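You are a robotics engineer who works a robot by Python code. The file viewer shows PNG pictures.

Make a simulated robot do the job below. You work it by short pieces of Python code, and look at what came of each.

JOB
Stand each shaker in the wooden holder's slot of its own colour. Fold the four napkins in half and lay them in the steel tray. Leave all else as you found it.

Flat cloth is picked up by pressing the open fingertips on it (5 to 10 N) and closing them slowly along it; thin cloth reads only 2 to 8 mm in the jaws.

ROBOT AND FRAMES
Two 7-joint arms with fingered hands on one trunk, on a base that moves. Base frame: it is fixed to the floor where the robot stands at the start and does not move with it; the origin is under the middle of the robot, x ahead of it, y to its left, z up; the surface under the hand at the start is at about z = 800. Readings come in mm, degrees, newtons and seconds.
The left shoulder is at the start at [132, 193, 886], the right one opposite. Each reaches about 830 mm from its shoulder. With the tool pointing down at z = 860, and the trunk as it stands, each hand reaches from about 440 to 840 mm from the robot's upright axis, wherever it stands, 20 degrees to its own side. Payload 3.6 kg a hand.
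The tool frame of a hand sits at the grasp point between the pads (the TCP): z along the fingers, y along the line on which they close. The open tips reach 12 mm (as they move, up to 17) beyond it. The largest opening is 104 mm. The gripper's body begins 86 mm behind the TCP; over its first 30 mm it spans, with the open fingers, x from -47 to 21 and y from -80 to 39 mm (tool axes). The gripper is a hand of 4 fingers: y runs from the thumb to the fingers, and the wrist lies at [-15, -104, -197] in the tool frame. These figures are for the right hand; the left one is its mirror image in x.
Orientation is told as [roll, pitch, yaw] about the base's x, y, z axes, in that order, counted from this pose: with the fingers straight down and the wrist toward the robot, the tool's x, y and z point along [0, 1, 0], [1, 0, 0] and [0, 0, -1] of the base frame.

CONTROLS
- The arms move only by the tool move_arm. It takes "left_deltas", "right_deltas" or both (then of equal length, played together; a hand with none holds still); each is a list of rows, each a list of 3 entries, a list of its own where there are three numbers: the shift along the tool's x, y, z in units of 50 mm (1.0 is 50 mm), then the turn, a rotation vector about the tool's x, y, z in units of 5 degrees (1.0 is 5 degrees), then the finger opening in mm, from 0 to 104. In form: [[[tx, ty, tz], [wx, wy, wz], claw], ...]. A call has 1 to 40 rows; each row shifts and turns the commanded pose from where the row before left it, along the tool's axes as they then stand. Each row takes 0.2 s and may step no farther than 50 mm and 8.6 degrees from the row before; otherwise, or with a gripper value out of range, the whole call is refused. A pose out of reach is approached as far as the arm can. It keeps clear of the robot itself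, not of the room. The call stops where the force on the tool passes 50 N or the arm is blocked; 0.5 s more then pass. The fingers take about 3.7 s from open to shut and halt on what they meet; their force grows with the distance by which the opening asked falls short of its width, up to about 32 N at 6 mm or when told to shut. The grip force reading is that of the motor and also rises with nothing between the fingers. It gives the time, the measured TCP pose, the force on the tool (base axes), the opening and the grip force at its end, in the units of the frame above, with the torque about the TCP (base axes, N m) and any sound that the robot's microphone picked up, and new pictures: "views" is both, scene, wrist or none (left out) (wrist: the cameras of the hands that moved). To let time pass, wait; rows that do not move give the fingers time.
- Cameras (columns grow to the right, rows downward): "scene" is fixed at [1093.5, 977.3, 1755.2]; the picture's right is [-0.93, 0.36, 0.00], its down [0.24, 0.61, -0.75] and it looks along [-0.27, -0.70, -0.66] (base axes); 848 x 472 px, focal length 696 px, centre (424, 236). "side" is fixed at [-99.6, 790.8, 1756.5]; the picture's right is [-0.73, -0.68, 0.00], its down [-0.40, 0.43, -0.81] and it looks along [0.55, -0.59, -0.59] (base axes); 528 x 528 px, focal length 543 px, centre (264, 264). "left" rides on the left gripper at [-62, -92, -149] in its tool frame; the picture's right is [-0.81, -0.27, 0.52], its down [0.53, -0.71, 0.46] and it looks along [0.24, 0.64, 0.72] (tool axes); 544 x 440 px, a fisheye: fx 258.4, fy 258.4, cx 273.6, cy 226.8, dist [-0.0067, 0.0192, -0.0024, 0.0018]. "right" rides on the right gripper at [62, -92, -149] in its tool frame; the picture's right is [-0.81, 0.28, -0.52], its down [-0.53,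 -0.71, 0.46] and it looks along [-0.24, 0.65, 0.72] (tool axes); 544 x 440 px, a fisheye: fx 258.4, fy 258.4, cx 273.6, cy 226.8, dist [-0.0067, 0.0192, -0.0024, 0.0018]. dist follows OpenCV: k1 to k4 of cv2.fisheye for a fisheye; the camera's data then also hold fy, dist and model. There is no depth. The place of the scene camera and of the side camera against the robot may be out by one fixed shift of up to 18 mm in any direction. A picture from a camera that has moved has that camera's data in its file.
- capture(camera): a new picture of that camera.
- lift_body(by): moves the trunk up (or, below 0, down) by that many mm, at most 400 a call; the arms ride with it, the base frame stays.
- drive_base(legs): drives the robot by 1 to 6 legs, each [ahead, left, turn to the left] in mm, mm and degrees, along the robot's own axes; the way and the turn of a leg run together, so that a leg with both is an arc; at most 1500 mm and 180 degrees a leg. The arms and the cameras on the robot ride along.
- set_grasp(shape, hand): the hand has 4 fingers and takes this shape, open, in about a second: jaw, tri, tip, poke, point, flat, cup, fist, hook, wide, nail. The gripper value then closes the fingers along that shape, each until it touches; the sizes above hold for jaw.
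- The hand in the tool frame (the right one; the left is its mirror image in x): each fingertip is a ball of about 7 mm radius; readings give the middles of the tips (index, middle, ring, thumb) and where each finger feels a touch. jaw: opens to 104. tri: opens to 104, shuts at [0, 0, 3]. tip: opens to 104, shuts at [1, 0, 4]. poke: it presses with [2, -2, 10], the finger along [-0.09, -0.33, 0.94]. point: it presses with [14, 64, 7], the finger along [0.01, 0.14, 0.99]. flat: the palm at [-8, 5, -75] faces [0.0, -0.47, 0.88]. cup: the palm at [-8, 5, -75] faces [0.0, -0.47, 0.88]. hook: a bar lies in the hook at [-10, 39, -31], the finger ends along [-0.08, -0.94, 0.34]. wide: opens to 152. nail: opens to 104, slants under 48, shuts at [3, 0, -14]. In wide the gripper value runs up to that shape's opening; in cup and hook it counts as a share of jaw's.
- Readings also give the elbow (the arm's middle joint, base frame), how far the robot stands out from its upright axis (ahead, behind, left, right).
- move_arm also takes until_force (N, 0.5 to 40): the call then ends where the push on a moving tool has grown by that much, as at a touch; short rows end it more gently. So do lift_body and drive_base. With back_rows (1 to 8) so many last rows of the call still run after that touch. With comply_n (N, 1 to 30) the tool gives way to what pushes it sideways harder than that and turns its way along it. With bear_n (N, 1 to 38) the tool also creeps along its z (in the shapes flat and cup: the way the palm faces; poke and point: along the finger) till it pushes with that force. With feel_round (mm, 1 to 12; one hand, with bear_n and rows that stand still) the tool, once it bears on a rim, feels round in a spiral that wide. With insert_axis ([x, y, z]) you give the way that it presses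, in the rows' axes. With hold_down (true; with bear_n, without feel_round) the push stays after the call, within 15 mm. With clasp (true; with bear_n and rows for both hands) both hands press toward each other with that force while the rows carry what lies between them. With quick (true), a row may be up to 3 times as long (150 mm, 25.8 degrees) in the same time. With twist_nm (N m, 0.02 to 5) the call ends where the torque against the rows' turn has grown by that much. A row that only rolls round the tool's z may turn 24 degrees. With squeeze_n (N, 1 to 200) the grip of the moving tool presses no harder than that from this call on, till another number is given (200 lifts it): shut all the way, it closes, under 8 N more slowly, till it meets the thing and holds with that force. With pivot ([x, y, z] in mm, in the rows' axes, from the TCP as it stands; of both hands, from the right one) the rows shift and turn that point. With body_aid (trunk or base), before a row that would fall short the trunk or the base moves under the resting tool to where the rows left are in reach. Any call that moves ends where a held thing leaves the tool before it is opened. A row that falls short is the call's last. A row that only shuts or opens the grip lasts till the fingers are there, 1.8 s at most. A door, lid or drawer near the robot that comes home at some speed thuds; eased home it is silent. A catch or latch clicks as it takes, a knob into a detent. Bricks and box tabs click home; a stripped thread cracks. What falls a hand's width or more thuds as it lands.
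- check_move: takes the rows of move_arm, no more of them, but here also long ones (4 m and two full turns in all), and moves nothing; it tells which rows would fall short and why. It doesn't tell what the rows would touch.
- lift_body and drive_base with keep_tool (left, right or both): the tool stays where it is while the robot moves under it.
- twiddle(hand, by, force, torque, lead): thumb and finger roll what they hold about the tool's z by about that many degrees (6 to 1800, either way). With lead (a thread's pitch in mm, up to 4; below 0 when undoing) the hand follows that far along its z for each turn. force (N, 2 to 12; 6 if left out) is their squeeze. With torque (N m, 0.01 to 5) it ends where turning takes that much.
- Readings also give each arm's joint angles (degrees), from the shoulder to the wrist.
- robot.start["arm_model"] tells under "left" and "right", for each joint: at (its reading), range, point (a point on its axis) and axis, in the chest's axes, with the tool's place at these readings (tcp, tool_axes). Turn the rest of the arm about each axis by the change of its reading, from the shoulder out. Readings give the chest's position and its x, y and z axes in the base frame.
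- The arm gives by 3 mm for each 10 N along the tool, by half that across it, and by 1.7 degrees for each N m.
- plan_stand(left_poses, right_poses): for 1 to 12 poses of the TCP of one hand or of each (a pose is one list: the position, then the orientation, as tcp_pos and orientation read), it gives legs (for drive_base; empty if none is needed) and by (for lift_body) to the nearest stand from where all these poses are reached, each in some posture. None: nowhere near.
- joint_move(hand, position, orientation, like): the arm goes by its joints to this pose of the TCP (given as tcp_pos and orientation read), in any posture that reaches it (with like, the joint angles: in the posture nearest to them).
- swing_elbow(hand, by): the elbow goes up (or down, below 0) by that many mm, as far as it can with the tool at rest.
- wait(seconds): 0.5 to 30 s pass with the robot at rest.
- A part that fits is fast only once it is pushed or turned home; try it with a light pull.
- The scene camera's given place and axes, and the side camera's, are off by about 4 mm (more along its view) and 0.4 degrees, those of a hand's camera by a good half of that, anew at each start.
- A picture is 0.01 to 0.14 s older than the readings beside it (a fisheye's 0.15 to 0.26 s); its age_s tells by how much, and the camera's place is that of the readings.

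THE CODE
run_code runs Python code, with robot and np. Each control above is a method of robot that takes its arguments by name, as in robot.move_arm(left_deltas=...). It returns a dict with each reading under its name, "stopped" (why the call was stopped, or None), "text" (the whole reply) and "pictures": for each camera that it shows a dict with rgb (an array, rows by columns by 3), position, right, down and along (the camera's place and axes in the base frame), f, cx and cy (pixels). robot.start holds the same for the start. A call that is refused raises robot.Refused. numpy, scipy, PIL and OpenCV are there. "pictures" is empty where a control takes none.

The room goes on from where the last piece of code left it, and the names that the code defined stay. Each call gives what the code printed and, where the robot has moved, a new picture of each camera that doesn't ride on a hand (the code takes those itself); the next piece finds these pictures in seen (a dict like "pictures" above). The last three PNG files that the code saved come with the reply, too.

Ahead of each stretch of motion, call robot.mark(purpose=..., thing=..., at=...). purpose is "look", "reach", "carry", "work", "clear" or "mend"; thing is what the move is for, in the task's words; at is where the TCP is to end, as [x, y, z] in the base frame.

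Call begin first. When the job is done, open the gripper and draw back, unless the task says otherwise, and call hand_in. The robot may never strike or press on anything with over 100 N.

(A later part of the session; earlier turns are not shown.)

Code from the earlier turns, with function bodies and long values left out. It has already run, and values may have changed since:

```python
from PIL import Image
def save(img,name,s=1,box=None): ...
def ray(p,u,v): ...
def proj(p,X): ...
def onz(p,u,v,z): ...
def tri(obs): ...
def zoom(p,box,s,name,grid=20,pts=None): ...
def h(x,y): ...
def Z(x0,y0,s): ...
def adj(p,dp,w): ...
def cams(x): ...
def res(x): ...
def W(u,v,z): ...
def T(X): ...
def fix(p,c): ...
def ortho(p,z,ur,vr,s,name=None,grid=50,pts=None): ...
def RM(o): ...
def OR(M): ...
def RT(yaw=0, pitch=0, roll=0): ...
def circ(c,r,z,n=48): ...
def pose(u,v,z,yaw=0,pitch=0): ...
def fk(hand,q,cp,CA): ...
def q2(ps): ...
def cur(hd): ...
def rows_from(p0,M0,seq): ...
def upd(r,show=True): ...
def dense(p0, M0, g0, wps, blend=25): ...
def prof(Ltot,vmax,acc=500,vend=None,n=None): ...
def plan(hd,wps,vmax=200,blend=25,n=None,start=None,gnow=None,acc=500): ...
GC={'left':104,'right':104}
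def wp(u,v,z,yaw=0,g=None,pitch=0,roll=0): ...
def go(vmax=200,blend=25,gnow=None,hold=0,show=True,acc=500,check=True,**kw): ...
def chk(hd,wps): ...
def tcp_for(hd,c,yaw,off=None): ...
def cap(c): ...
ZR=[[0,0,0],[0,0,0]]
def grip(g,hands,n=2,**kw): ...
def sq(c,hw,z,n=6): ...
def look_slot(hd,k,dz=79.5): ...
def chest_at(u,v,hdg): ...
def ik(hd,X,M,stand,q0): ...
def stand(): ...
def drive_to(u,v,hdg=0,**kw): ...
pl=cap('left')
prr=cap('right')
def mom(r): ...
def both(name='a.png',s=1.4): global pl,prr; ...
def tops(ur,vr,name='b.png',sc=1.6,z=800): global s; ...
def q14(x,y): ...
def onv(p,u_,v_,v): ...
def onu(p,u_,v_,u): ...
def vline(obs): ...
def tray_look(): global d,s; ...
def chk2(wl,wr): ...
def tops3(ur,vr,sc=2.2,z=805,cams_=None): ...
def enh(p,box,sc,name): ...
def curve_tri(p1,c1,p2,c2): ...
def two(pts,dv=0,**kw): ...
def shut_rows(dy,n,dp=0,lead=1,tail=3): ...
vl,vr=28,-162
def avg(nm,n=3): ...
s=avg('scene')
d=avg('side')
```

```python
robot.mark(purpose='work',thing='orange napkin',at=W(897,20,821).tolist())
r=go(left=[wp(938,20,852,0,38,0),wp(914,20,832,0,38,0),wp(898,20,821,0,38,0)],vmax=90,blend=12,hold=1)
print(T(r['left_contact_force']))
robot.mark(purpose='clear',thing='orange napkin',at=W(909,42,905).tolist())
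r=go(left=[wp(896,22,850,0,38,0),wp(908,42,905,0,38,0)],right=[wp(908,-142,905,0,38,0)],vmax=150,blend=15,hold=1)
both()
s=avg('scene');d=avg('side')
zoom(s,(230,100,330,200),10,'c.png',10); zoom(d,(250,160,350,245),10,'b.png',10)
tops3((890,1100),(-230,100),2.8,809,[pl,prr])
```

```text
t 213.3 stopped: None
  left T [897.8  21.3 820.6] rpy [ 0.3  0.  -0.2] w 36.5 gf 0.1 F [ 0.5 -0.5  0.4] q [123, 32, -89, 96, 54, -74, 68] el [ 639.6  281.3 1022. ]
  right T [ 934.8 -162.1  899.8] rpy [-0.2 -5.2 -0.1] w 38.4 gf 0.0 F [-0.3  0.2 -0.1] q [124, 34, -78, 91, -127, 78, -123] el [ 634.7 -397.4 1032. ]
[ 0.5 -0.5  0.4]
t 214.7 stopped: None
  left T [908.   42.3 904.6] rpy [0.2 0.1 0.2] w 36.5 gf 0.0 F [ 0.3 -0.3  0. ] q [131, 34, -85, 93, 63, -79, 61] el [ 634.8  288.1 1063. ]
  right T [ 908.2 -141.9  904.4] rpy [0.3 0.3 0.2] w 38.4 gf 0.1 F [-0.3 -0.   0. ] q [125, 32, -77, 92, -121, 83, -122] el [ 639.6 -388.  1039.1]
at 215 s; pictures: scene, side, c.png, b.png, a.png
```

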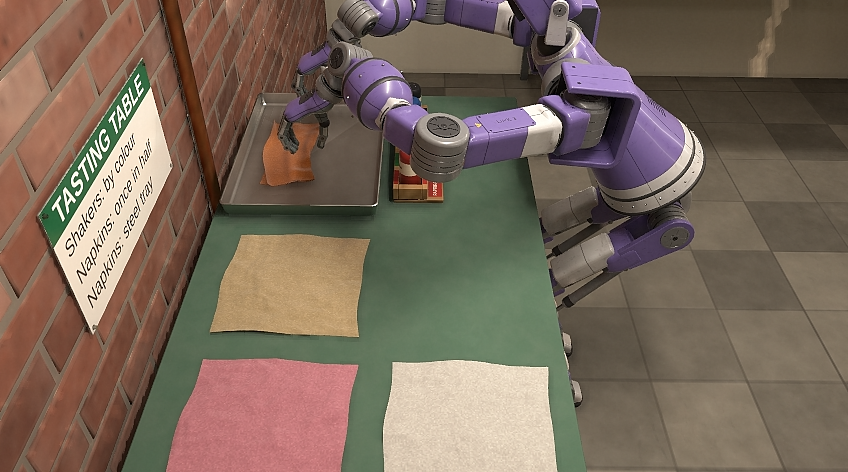

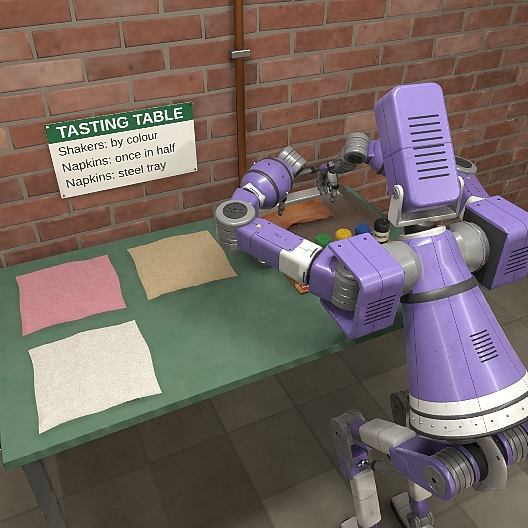

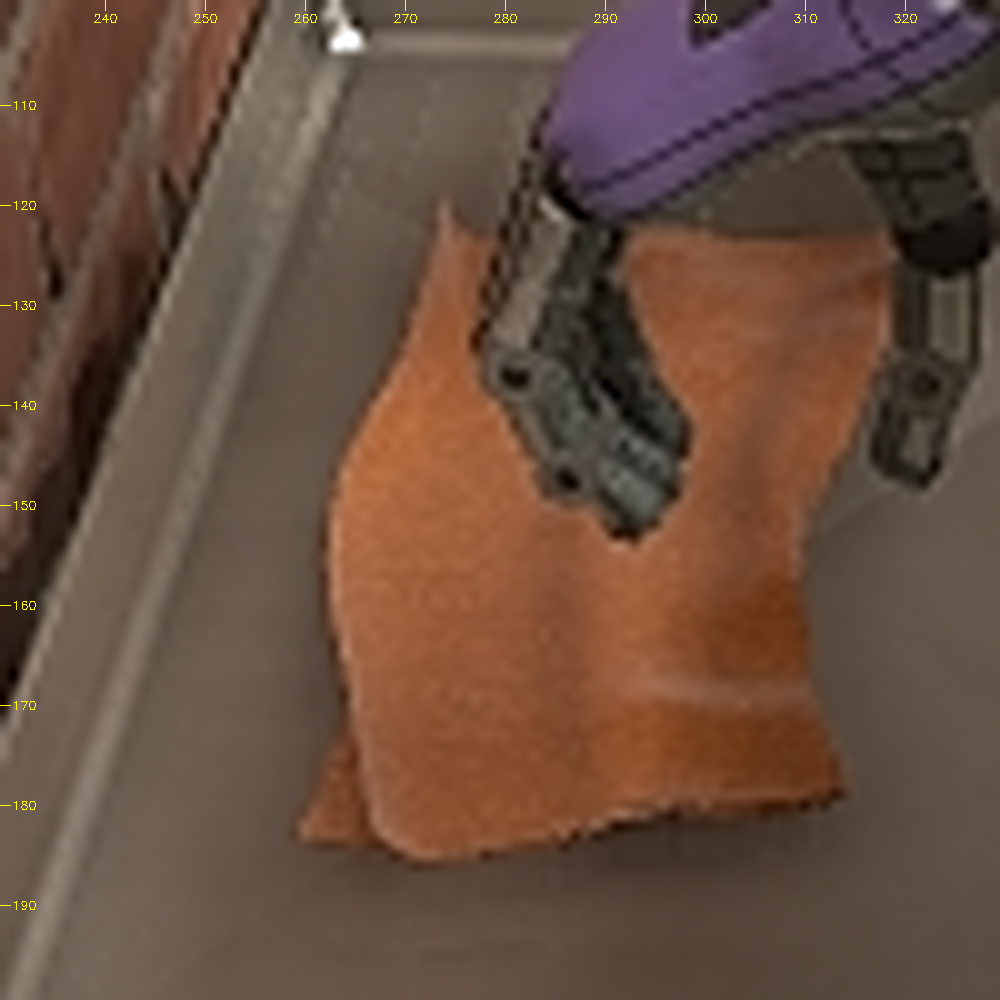

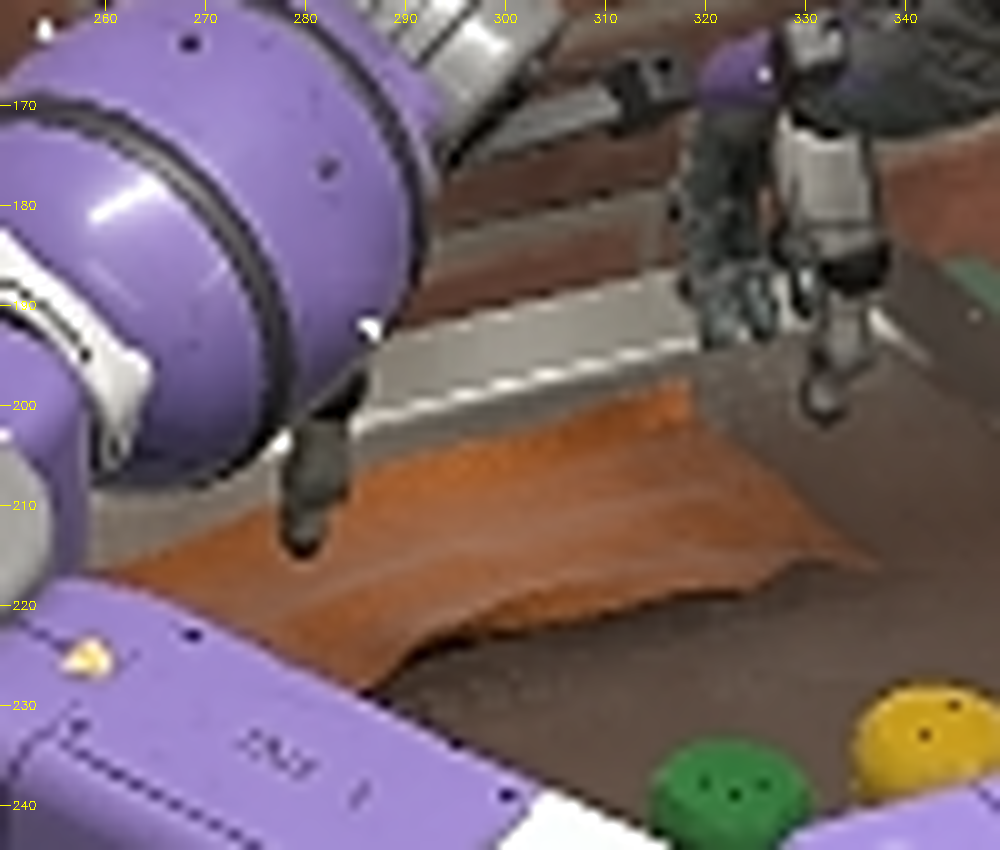

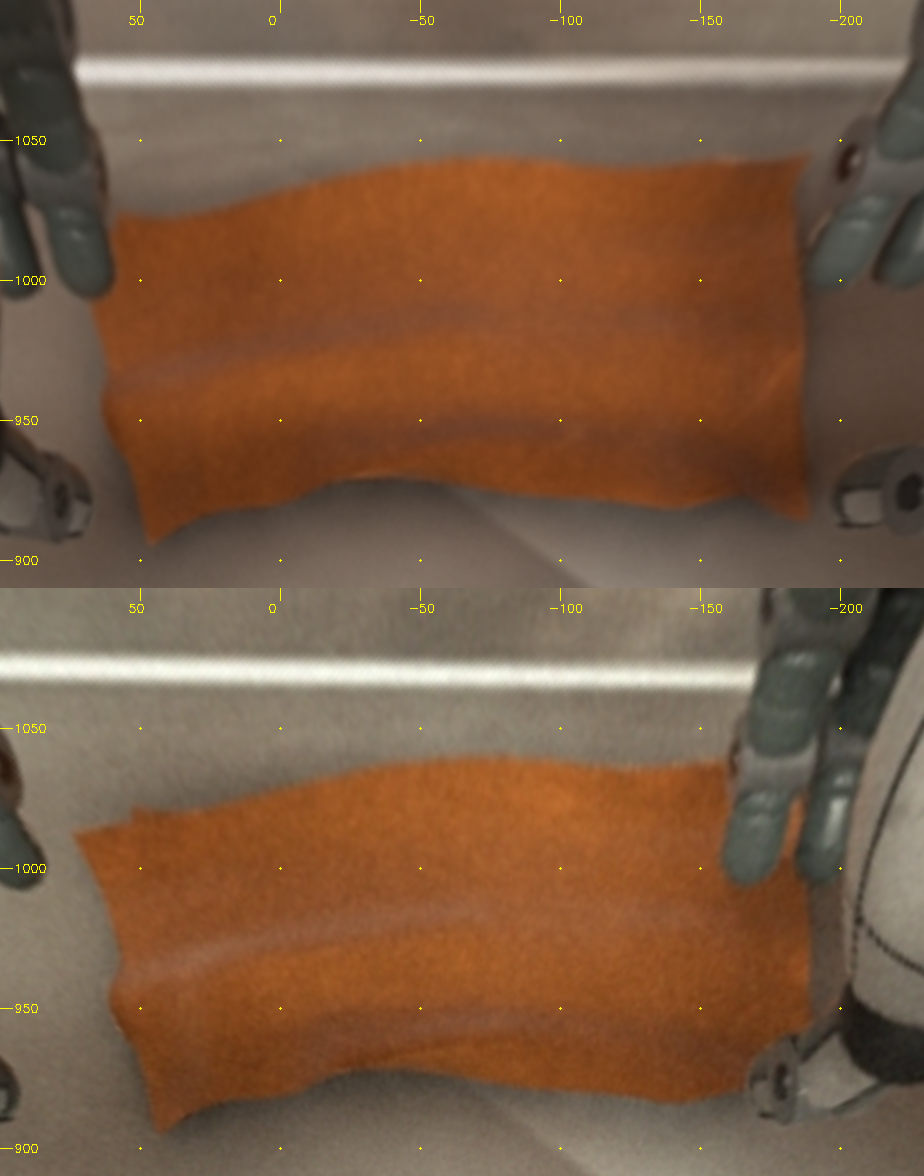

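```python
robot.mark(purpose='reach',thing='beige napkin',at=W(908,454,905).tolist())
r=drive_to(264,362,0)
both()
s=avg('scene')
tops3((750,1070),(200,525),2.4,801,[pl,prr,s])
Image.fromarray(ortho(s,801,(750,1070),(200,525),2.4)).save('b.png')
```

```text
t 218.7 stopped: None
  left T [908.3 456.4 904.9] rpy [0.1 0.1 0.2] w 36.5 gf 0.1 F [ 0.6 -0.1  0.2] q [131, 34, -85, 93, 63, -79, 61] el [ 634.5  700.9 1063. ]
  right T [908.3 272.2 904.6] rpy [0.3 0.3 0.2] w 38.4 gf 0.0 F [-0.5  0.2  0.2] q [125, 32, -77, 92, -121, 83, -122] el [ 639.8   26.2 1039. ]
stand [265.  358.2  -0.3] [700.0, 290.0, 410.0, 400.0]
at 219 s; pictures: scene, side, a.png, b.png
```

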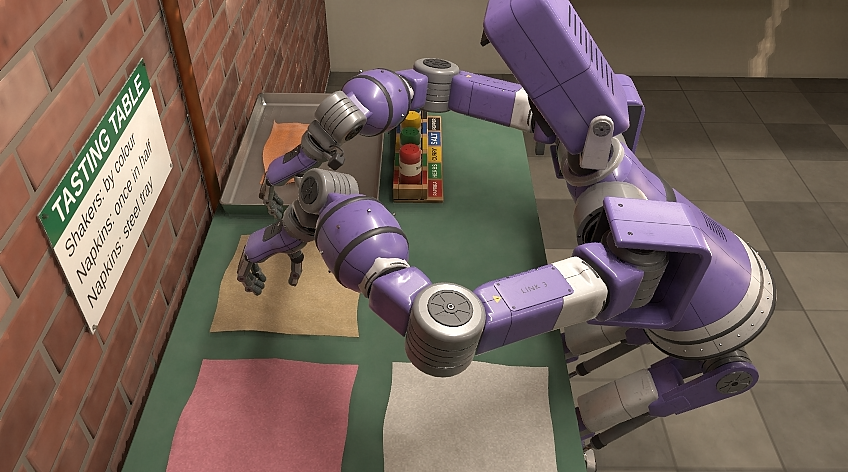

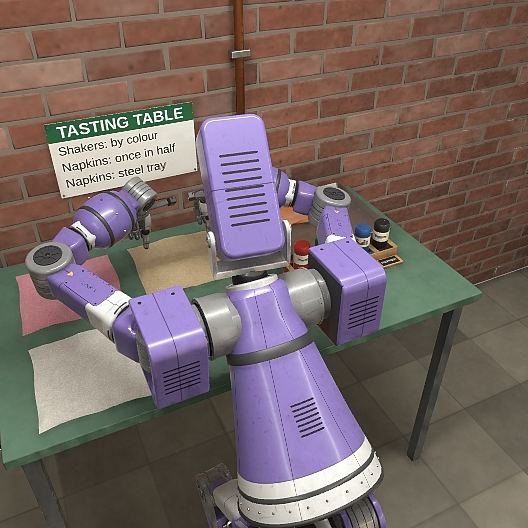

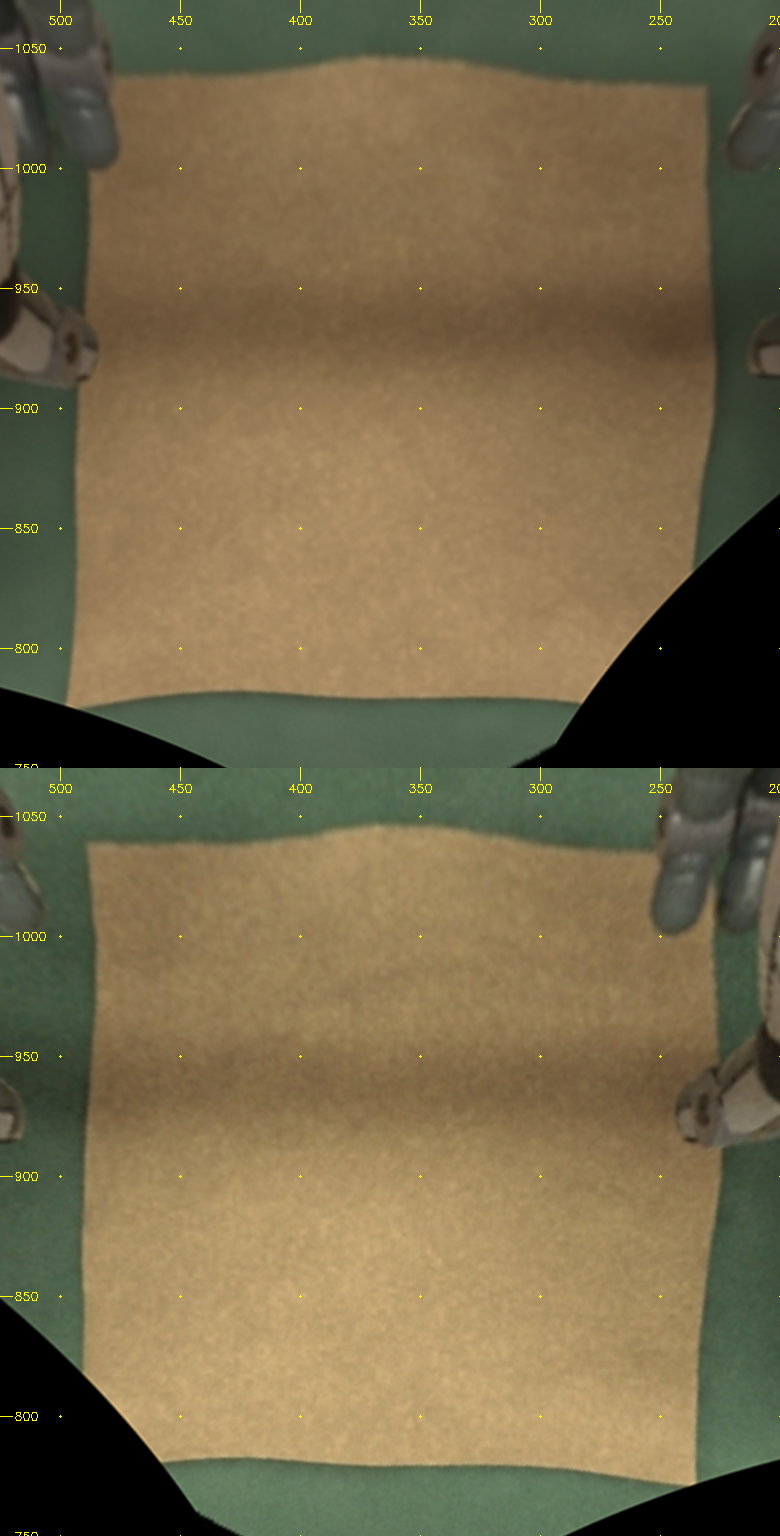

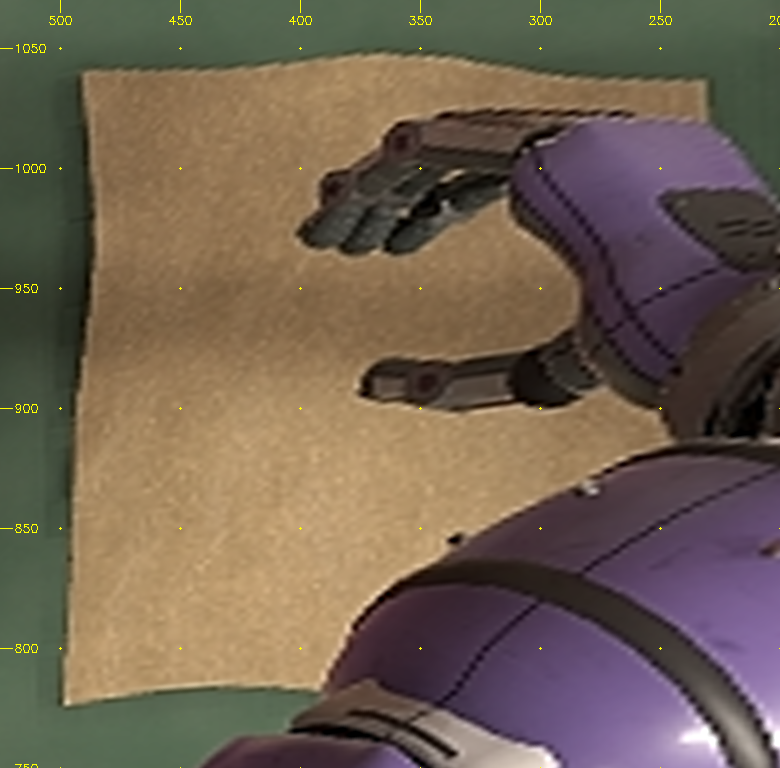

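```python
vl,vr=450,266
robot.mark(purpose='reach',thing='beige napkin',at=W(905.5,vl,812).tolist())
r=go(left=[wp(905.5,vl,840,0,38,0),wp(905.5,vl,815,0,38,0)],right=[wp(901,vr,840,0,38,0),wp(901,vr,815.5,0,38,0)],vmax=130,blend=12)
r=upd(robot.move_arm(left_deltas=[ZR+[38]]*4,right_deltas=[ZR+[38]]*4,bear_n=7))
mom(r)
both()
tops3((750,1070),(200,525),2.4,801,[pl,prr])
```

```text
t 220.3 stopped: None
  left T [905.2 448.7 815. ] rpy [0.2 0.  0.2] w 36.5 gf 0.0 F [ 0.2 -0.2  0. ] q [123, 34, -90, 95, 54, -72, 67] el [ 635.8  700.3 1021. ]
  right T [900.9 264.7 815.2] rpy [0.  0.  0.1] w 38.4 gf 0.1 F [-0.3  0.4  0. ] q [117, 34, -81, 96, -130, 76, -117] el [630.   12.7 995. ]
t 221.5 stopped: None
  left T [905.4 448.8 812.4] rpy [ 0.1 -0.2  0.3] w 37.6 gf 0.0 F [-0.1  1.1  8.7] q [123, 34, -90, 94, 53, -72, 67] el [ 635.8  700.3 1018. ]
  right T [901.1 264.8 812.6] rpy [ 0.1 -0.3  0. ] w 39.0 gf 0.2 F [-0.6 -0.3  8.4] q [116, 34, -81, 96, -130, 76, -116] el [630.   12.7 993. ]
   left Fz 8.7 Mu,Mv [0.065, 0.165] touch None tips [[-6.4, 25.7, 3.8], [10.8, 25.9, 3.5], [26.9, 26.5, -0.3], [0.0, -27.7, 2.8]]
   right Fz 8.4 Mu,Mv [-0.078, 0.034] touch None tips [[6.0, 26.4, 3.8], [-10.7, 26.4, 3.4], [-28.1, 27.4, 0.6], [-0.2, -27.3, 3.4]]
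at 222 s; pictures: scene, side, a.png
```

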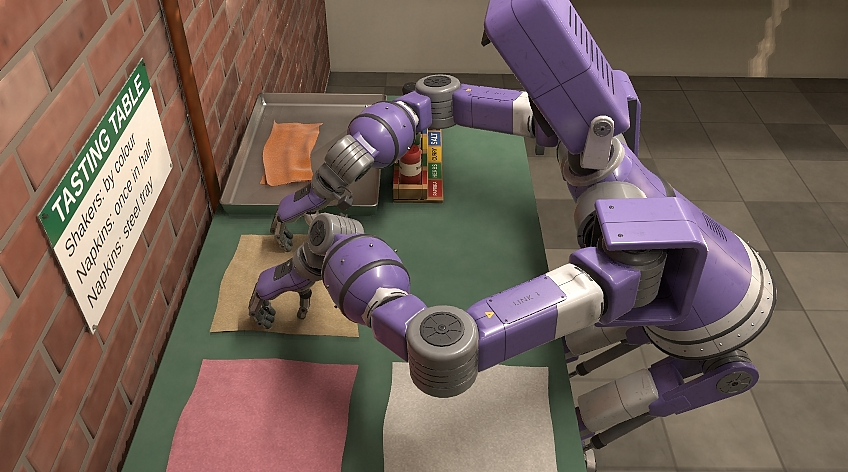

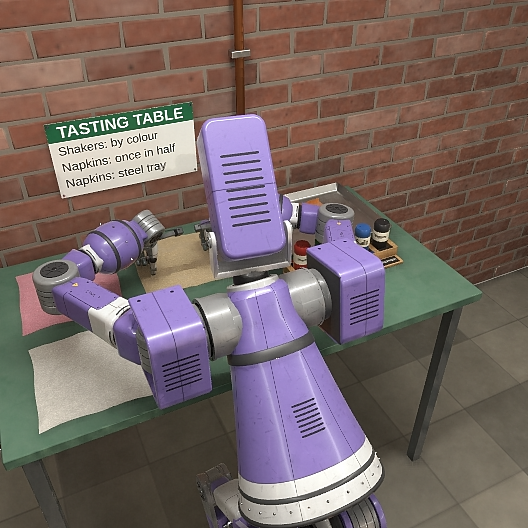

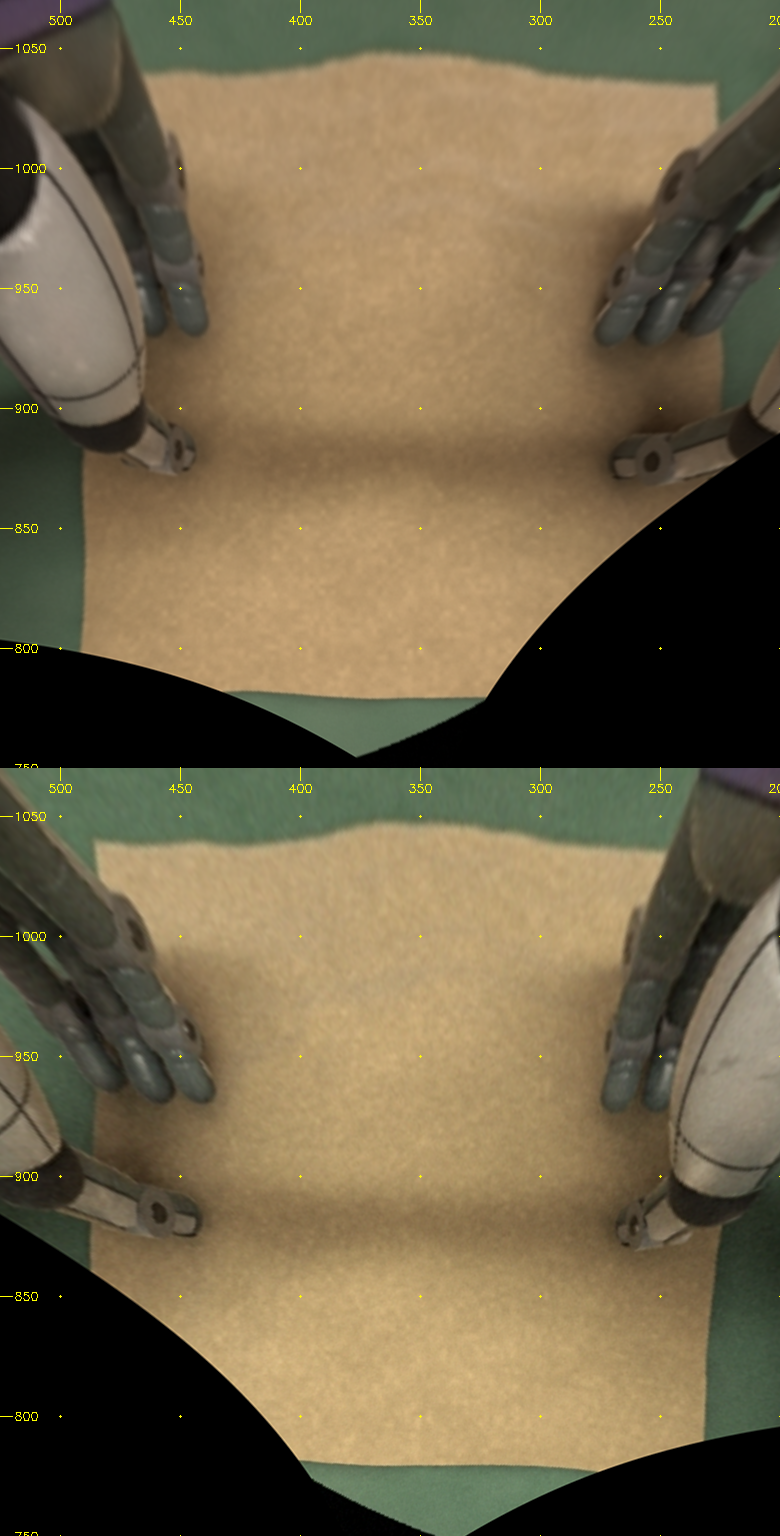

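```python
robot.mark(purpose='work',thing='beige napkin',at=W(887,vl,812).tolist())
r=upd(robot.move_arm(left_deltas=shut_rows(-17.5,6,0.35,tail=2),right_deltas=shut_rows(-17.5,6,0.1,tail=2),bear_n=7.5))
GC['left']=GC['right']=0
mom(r)
both('c.png')
s=avg('scene')
tops3((750,1070),(200,525),2.4,801,[pl,prr])
Image.fromarray(ortho(s,801,(750,1070),(200,525),2.4)).save('b.png')
```

```text
t 223.8 stopped: None
  left T [887.  448.  812.4] rpy [ 0.   0.1 -0.2] w 12.3 gf 4.7 F [-1.9 -0.2  8.1] q [122, 36, -90, 99, 53, -74, 69] el [ 630.3  708.9 1017. ]
  right T [883.7 263.8 812.4] rpy [ 0.  -0.5  0. ] w 0.0 gf 31.9 F [ 1.4 -3.6  5.6] q [116, 36, -82, 101, -131, 78, -114] el [624.8   4.2 992. ]
   left Fz 8.1 Mu,Mv [0.063, 0.142] touch [None, None, None, [-4.0, -8.1, 11.5]] tips [[-5.7, 27.9, 4.0], [11.2, 18.6, 3.7], [26.7, -0.8, -0.1], [-0.1, -3.4, 2.4]]
   right Fz 5.6 Mu,Mv [0.051, -0.077] touch None tips [[9.4, 11.1, 2.9], [-10.5, -2.5, 1.7], [-26.7, 1.2, -0.4], [1.0, 6.5, 1.0]]
at 225 s; pictures: scene, side, c.png, a.png, b.png
```

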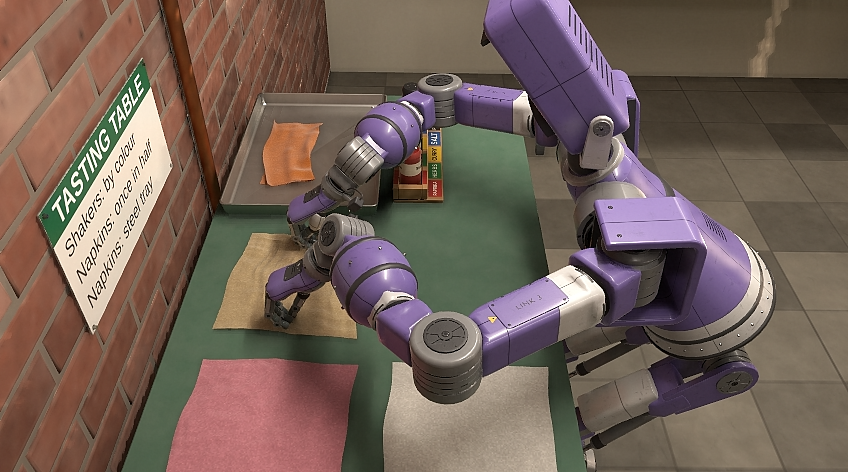

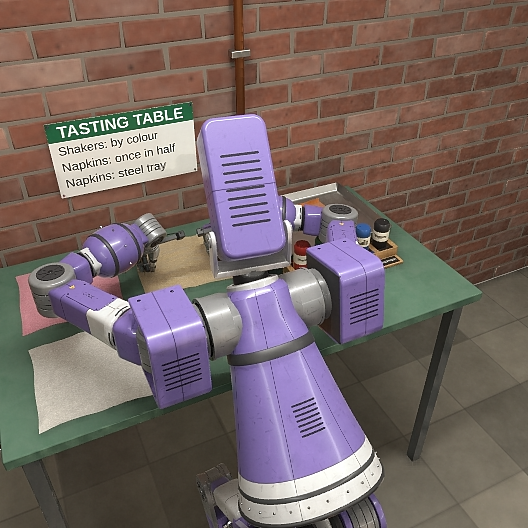

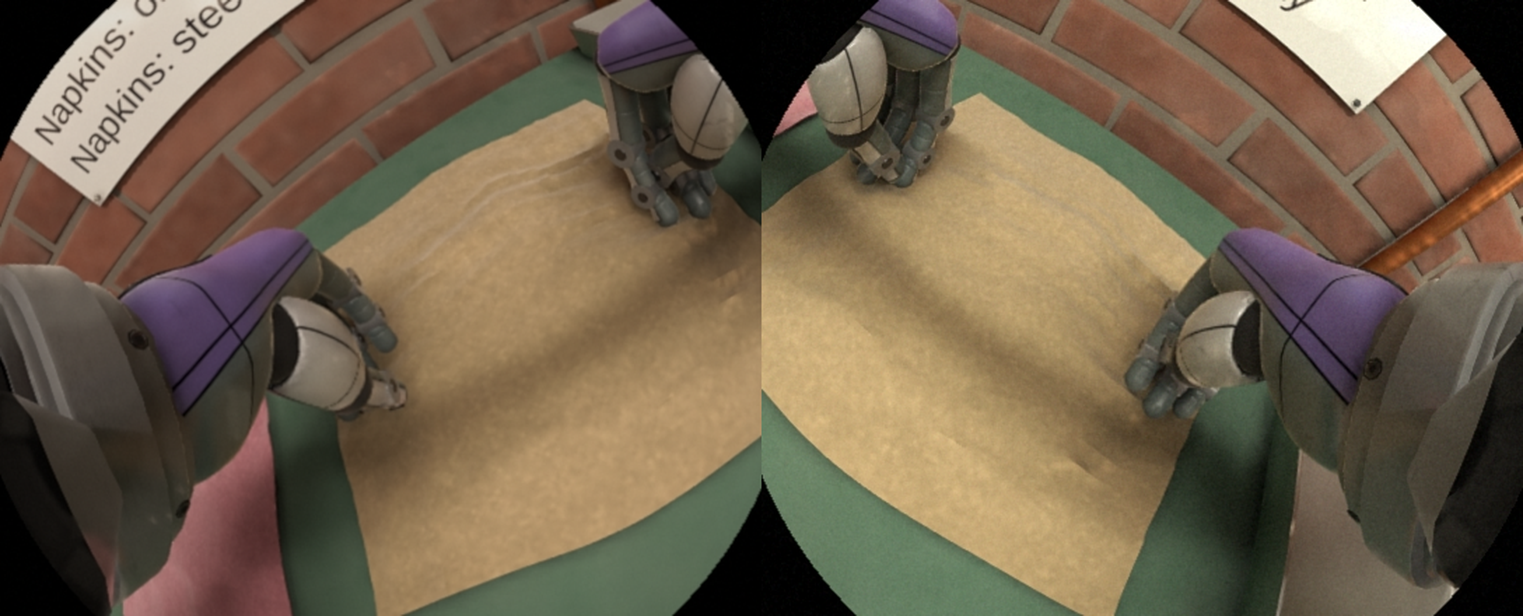

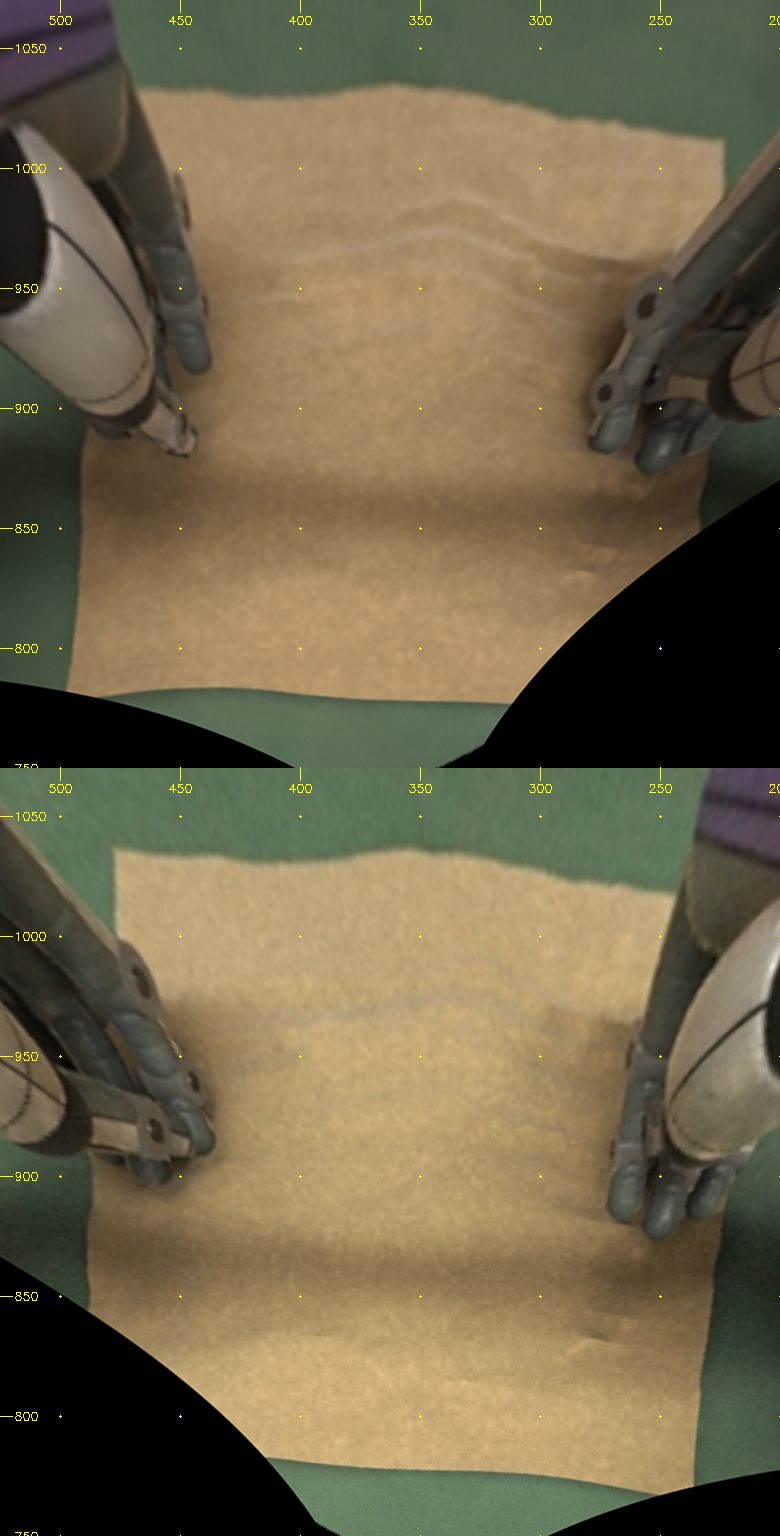

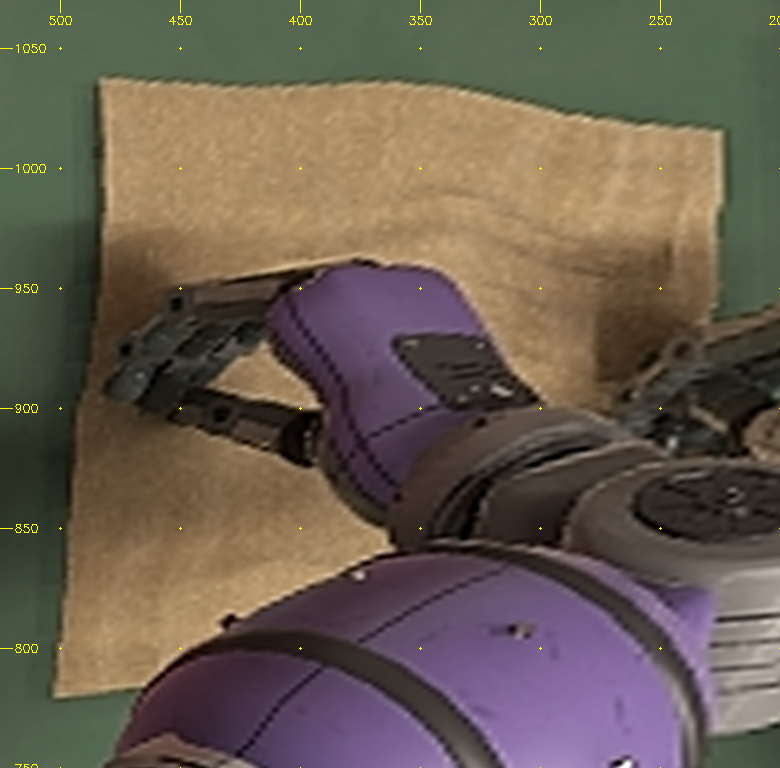

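```python
robot.mark(purpose='mend',thing='beige napkin',at=W(905,vl,830).tolist())
r=go(left=[wp(888,vl,824,0,92,0),wp(904,vl,830,0,92,-0.7)],right=[wp(884,vr,824,0,92,0),wp(898,vr,830,0,92,-0.7)],vmax=40,blend=5,gnow=92,hold=1)
r=grip(92,['left','right'],1)
mom(r)
both('c.png')
s=avg('scene')
tops3((750,1070),(200,525),2.4,801,[pl,prr])
Image.fromarray(ortho(s,801,(750,1070),(200,525),2.4)).save('b.png')
```

```text
t 226.4 stopped: None
  left T [904.  451.  826.1] rpy [ 0.1 -0.2  0.2] w 93.5 gf 0.1 F [ 0.2 -0.3  0.2] q [123, 34, -88, 96, 54, -74, 66] el [ 634.7  703.1 1022. ]
  right T [897.3 266.9 826.5] rpy [0.  0.  0.1] w 93.9 gf 0.0 F [-0.3  0.5 -0.2] q [118, 34, -81, 97, -129, 78, -116] el [ 631.    13.1 1000. ]
t 227.0 stopped: None
  left T [903.9 451.  825.9] rpy [ 0.1 -0.2  0.2] w 93.5 gf 0.1 F [ 0.1 -0.4  0.2] q [123, 34, -88, 96, 54, -74, 66] el [ 634.7  703.1 1022. ]
  right T [897.3 266.9 826.4] rpy [0.  0.  0.1] w 93.5 gf 0.0 F [-0.5  0.1  0.1] q [118, 34, -81, 97, -129, 78, -116] el [ 631.    13.1 1000. ]
   left Fz 0.2 Mu,Mv [0.05, 0.009] touch None tips [[-5.7, 52.9, 4.3], [11.1, 52.9, 4.2], [27.5, 53.7, 0.1], [0.5, -53.4, 2.7]]
   right Fz 0.1 Mu,Mv [-0.032, -0.055] touch None tips [[5.7, 52.5, 4.2], [-10.3, 52.1, 3.2], [-26.8, 54.1, 0.1], [0.9, -53.1, 2.5]]
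at 227 s; pictures: scene, side, c.png, a.png, b.png
```

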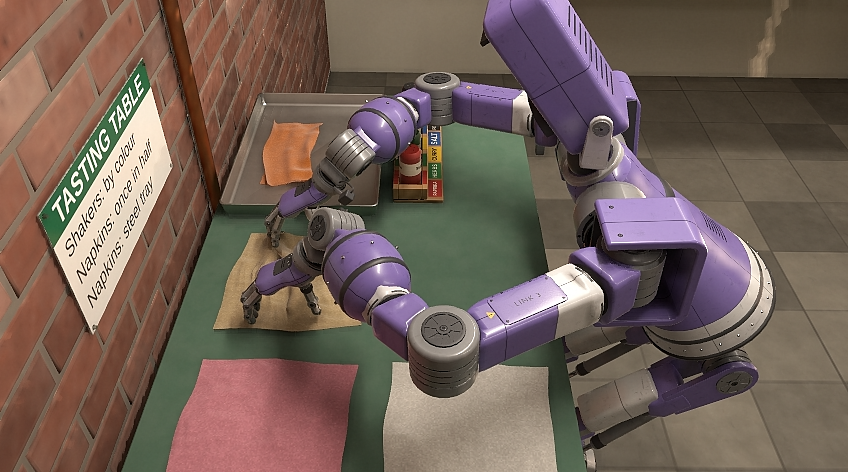

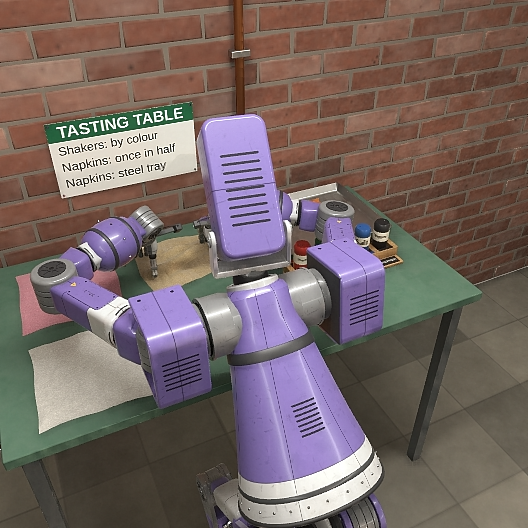

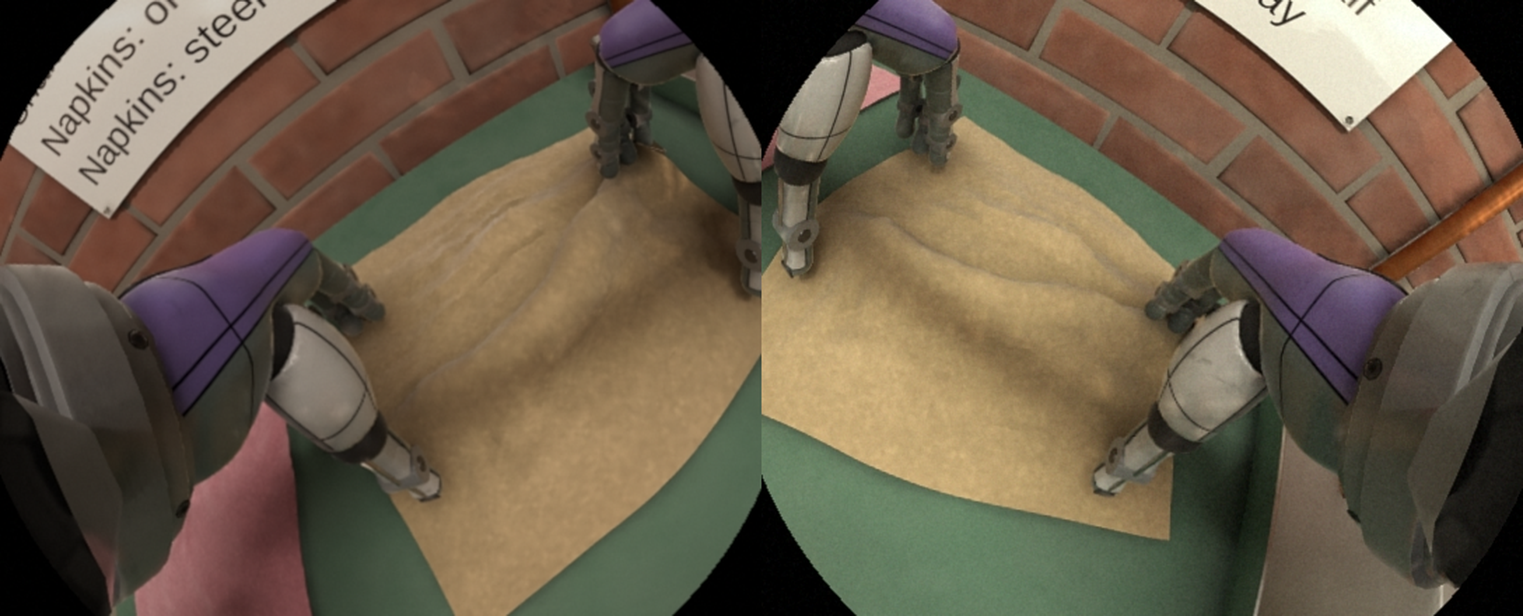

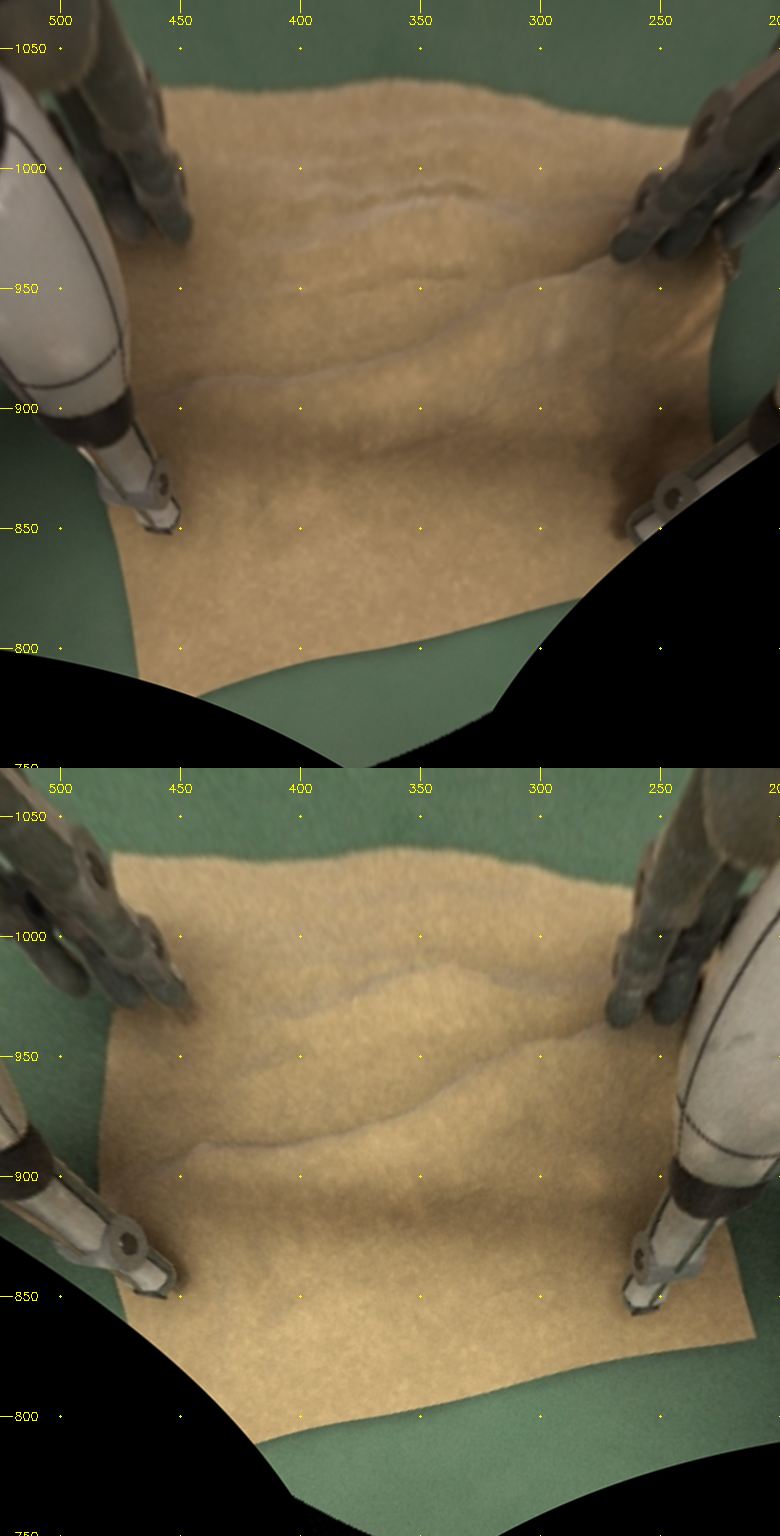

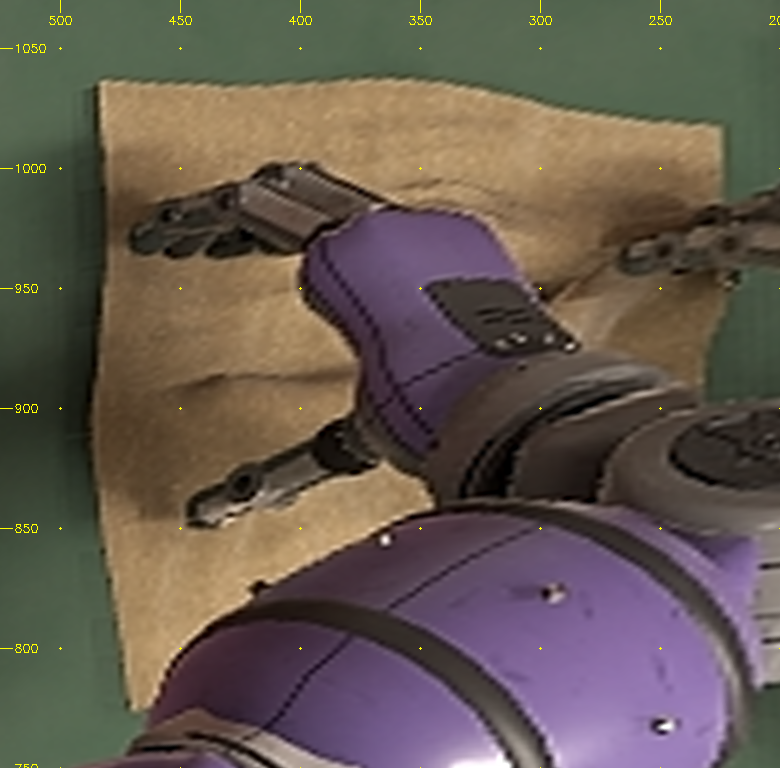

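```python
pl=avg('left',3);prr=avg('right',3)
zoom(pl,(340,70,544,230),5,'a.png',20); zoom(prr,(190,150,370,400),4,'b.png',20)
s=avg('scene',4); zoom(s,(200,215,380,345),6,'c.png',20)
```

```text
at 227 s; pictures: a.png, b.png, c.png
```

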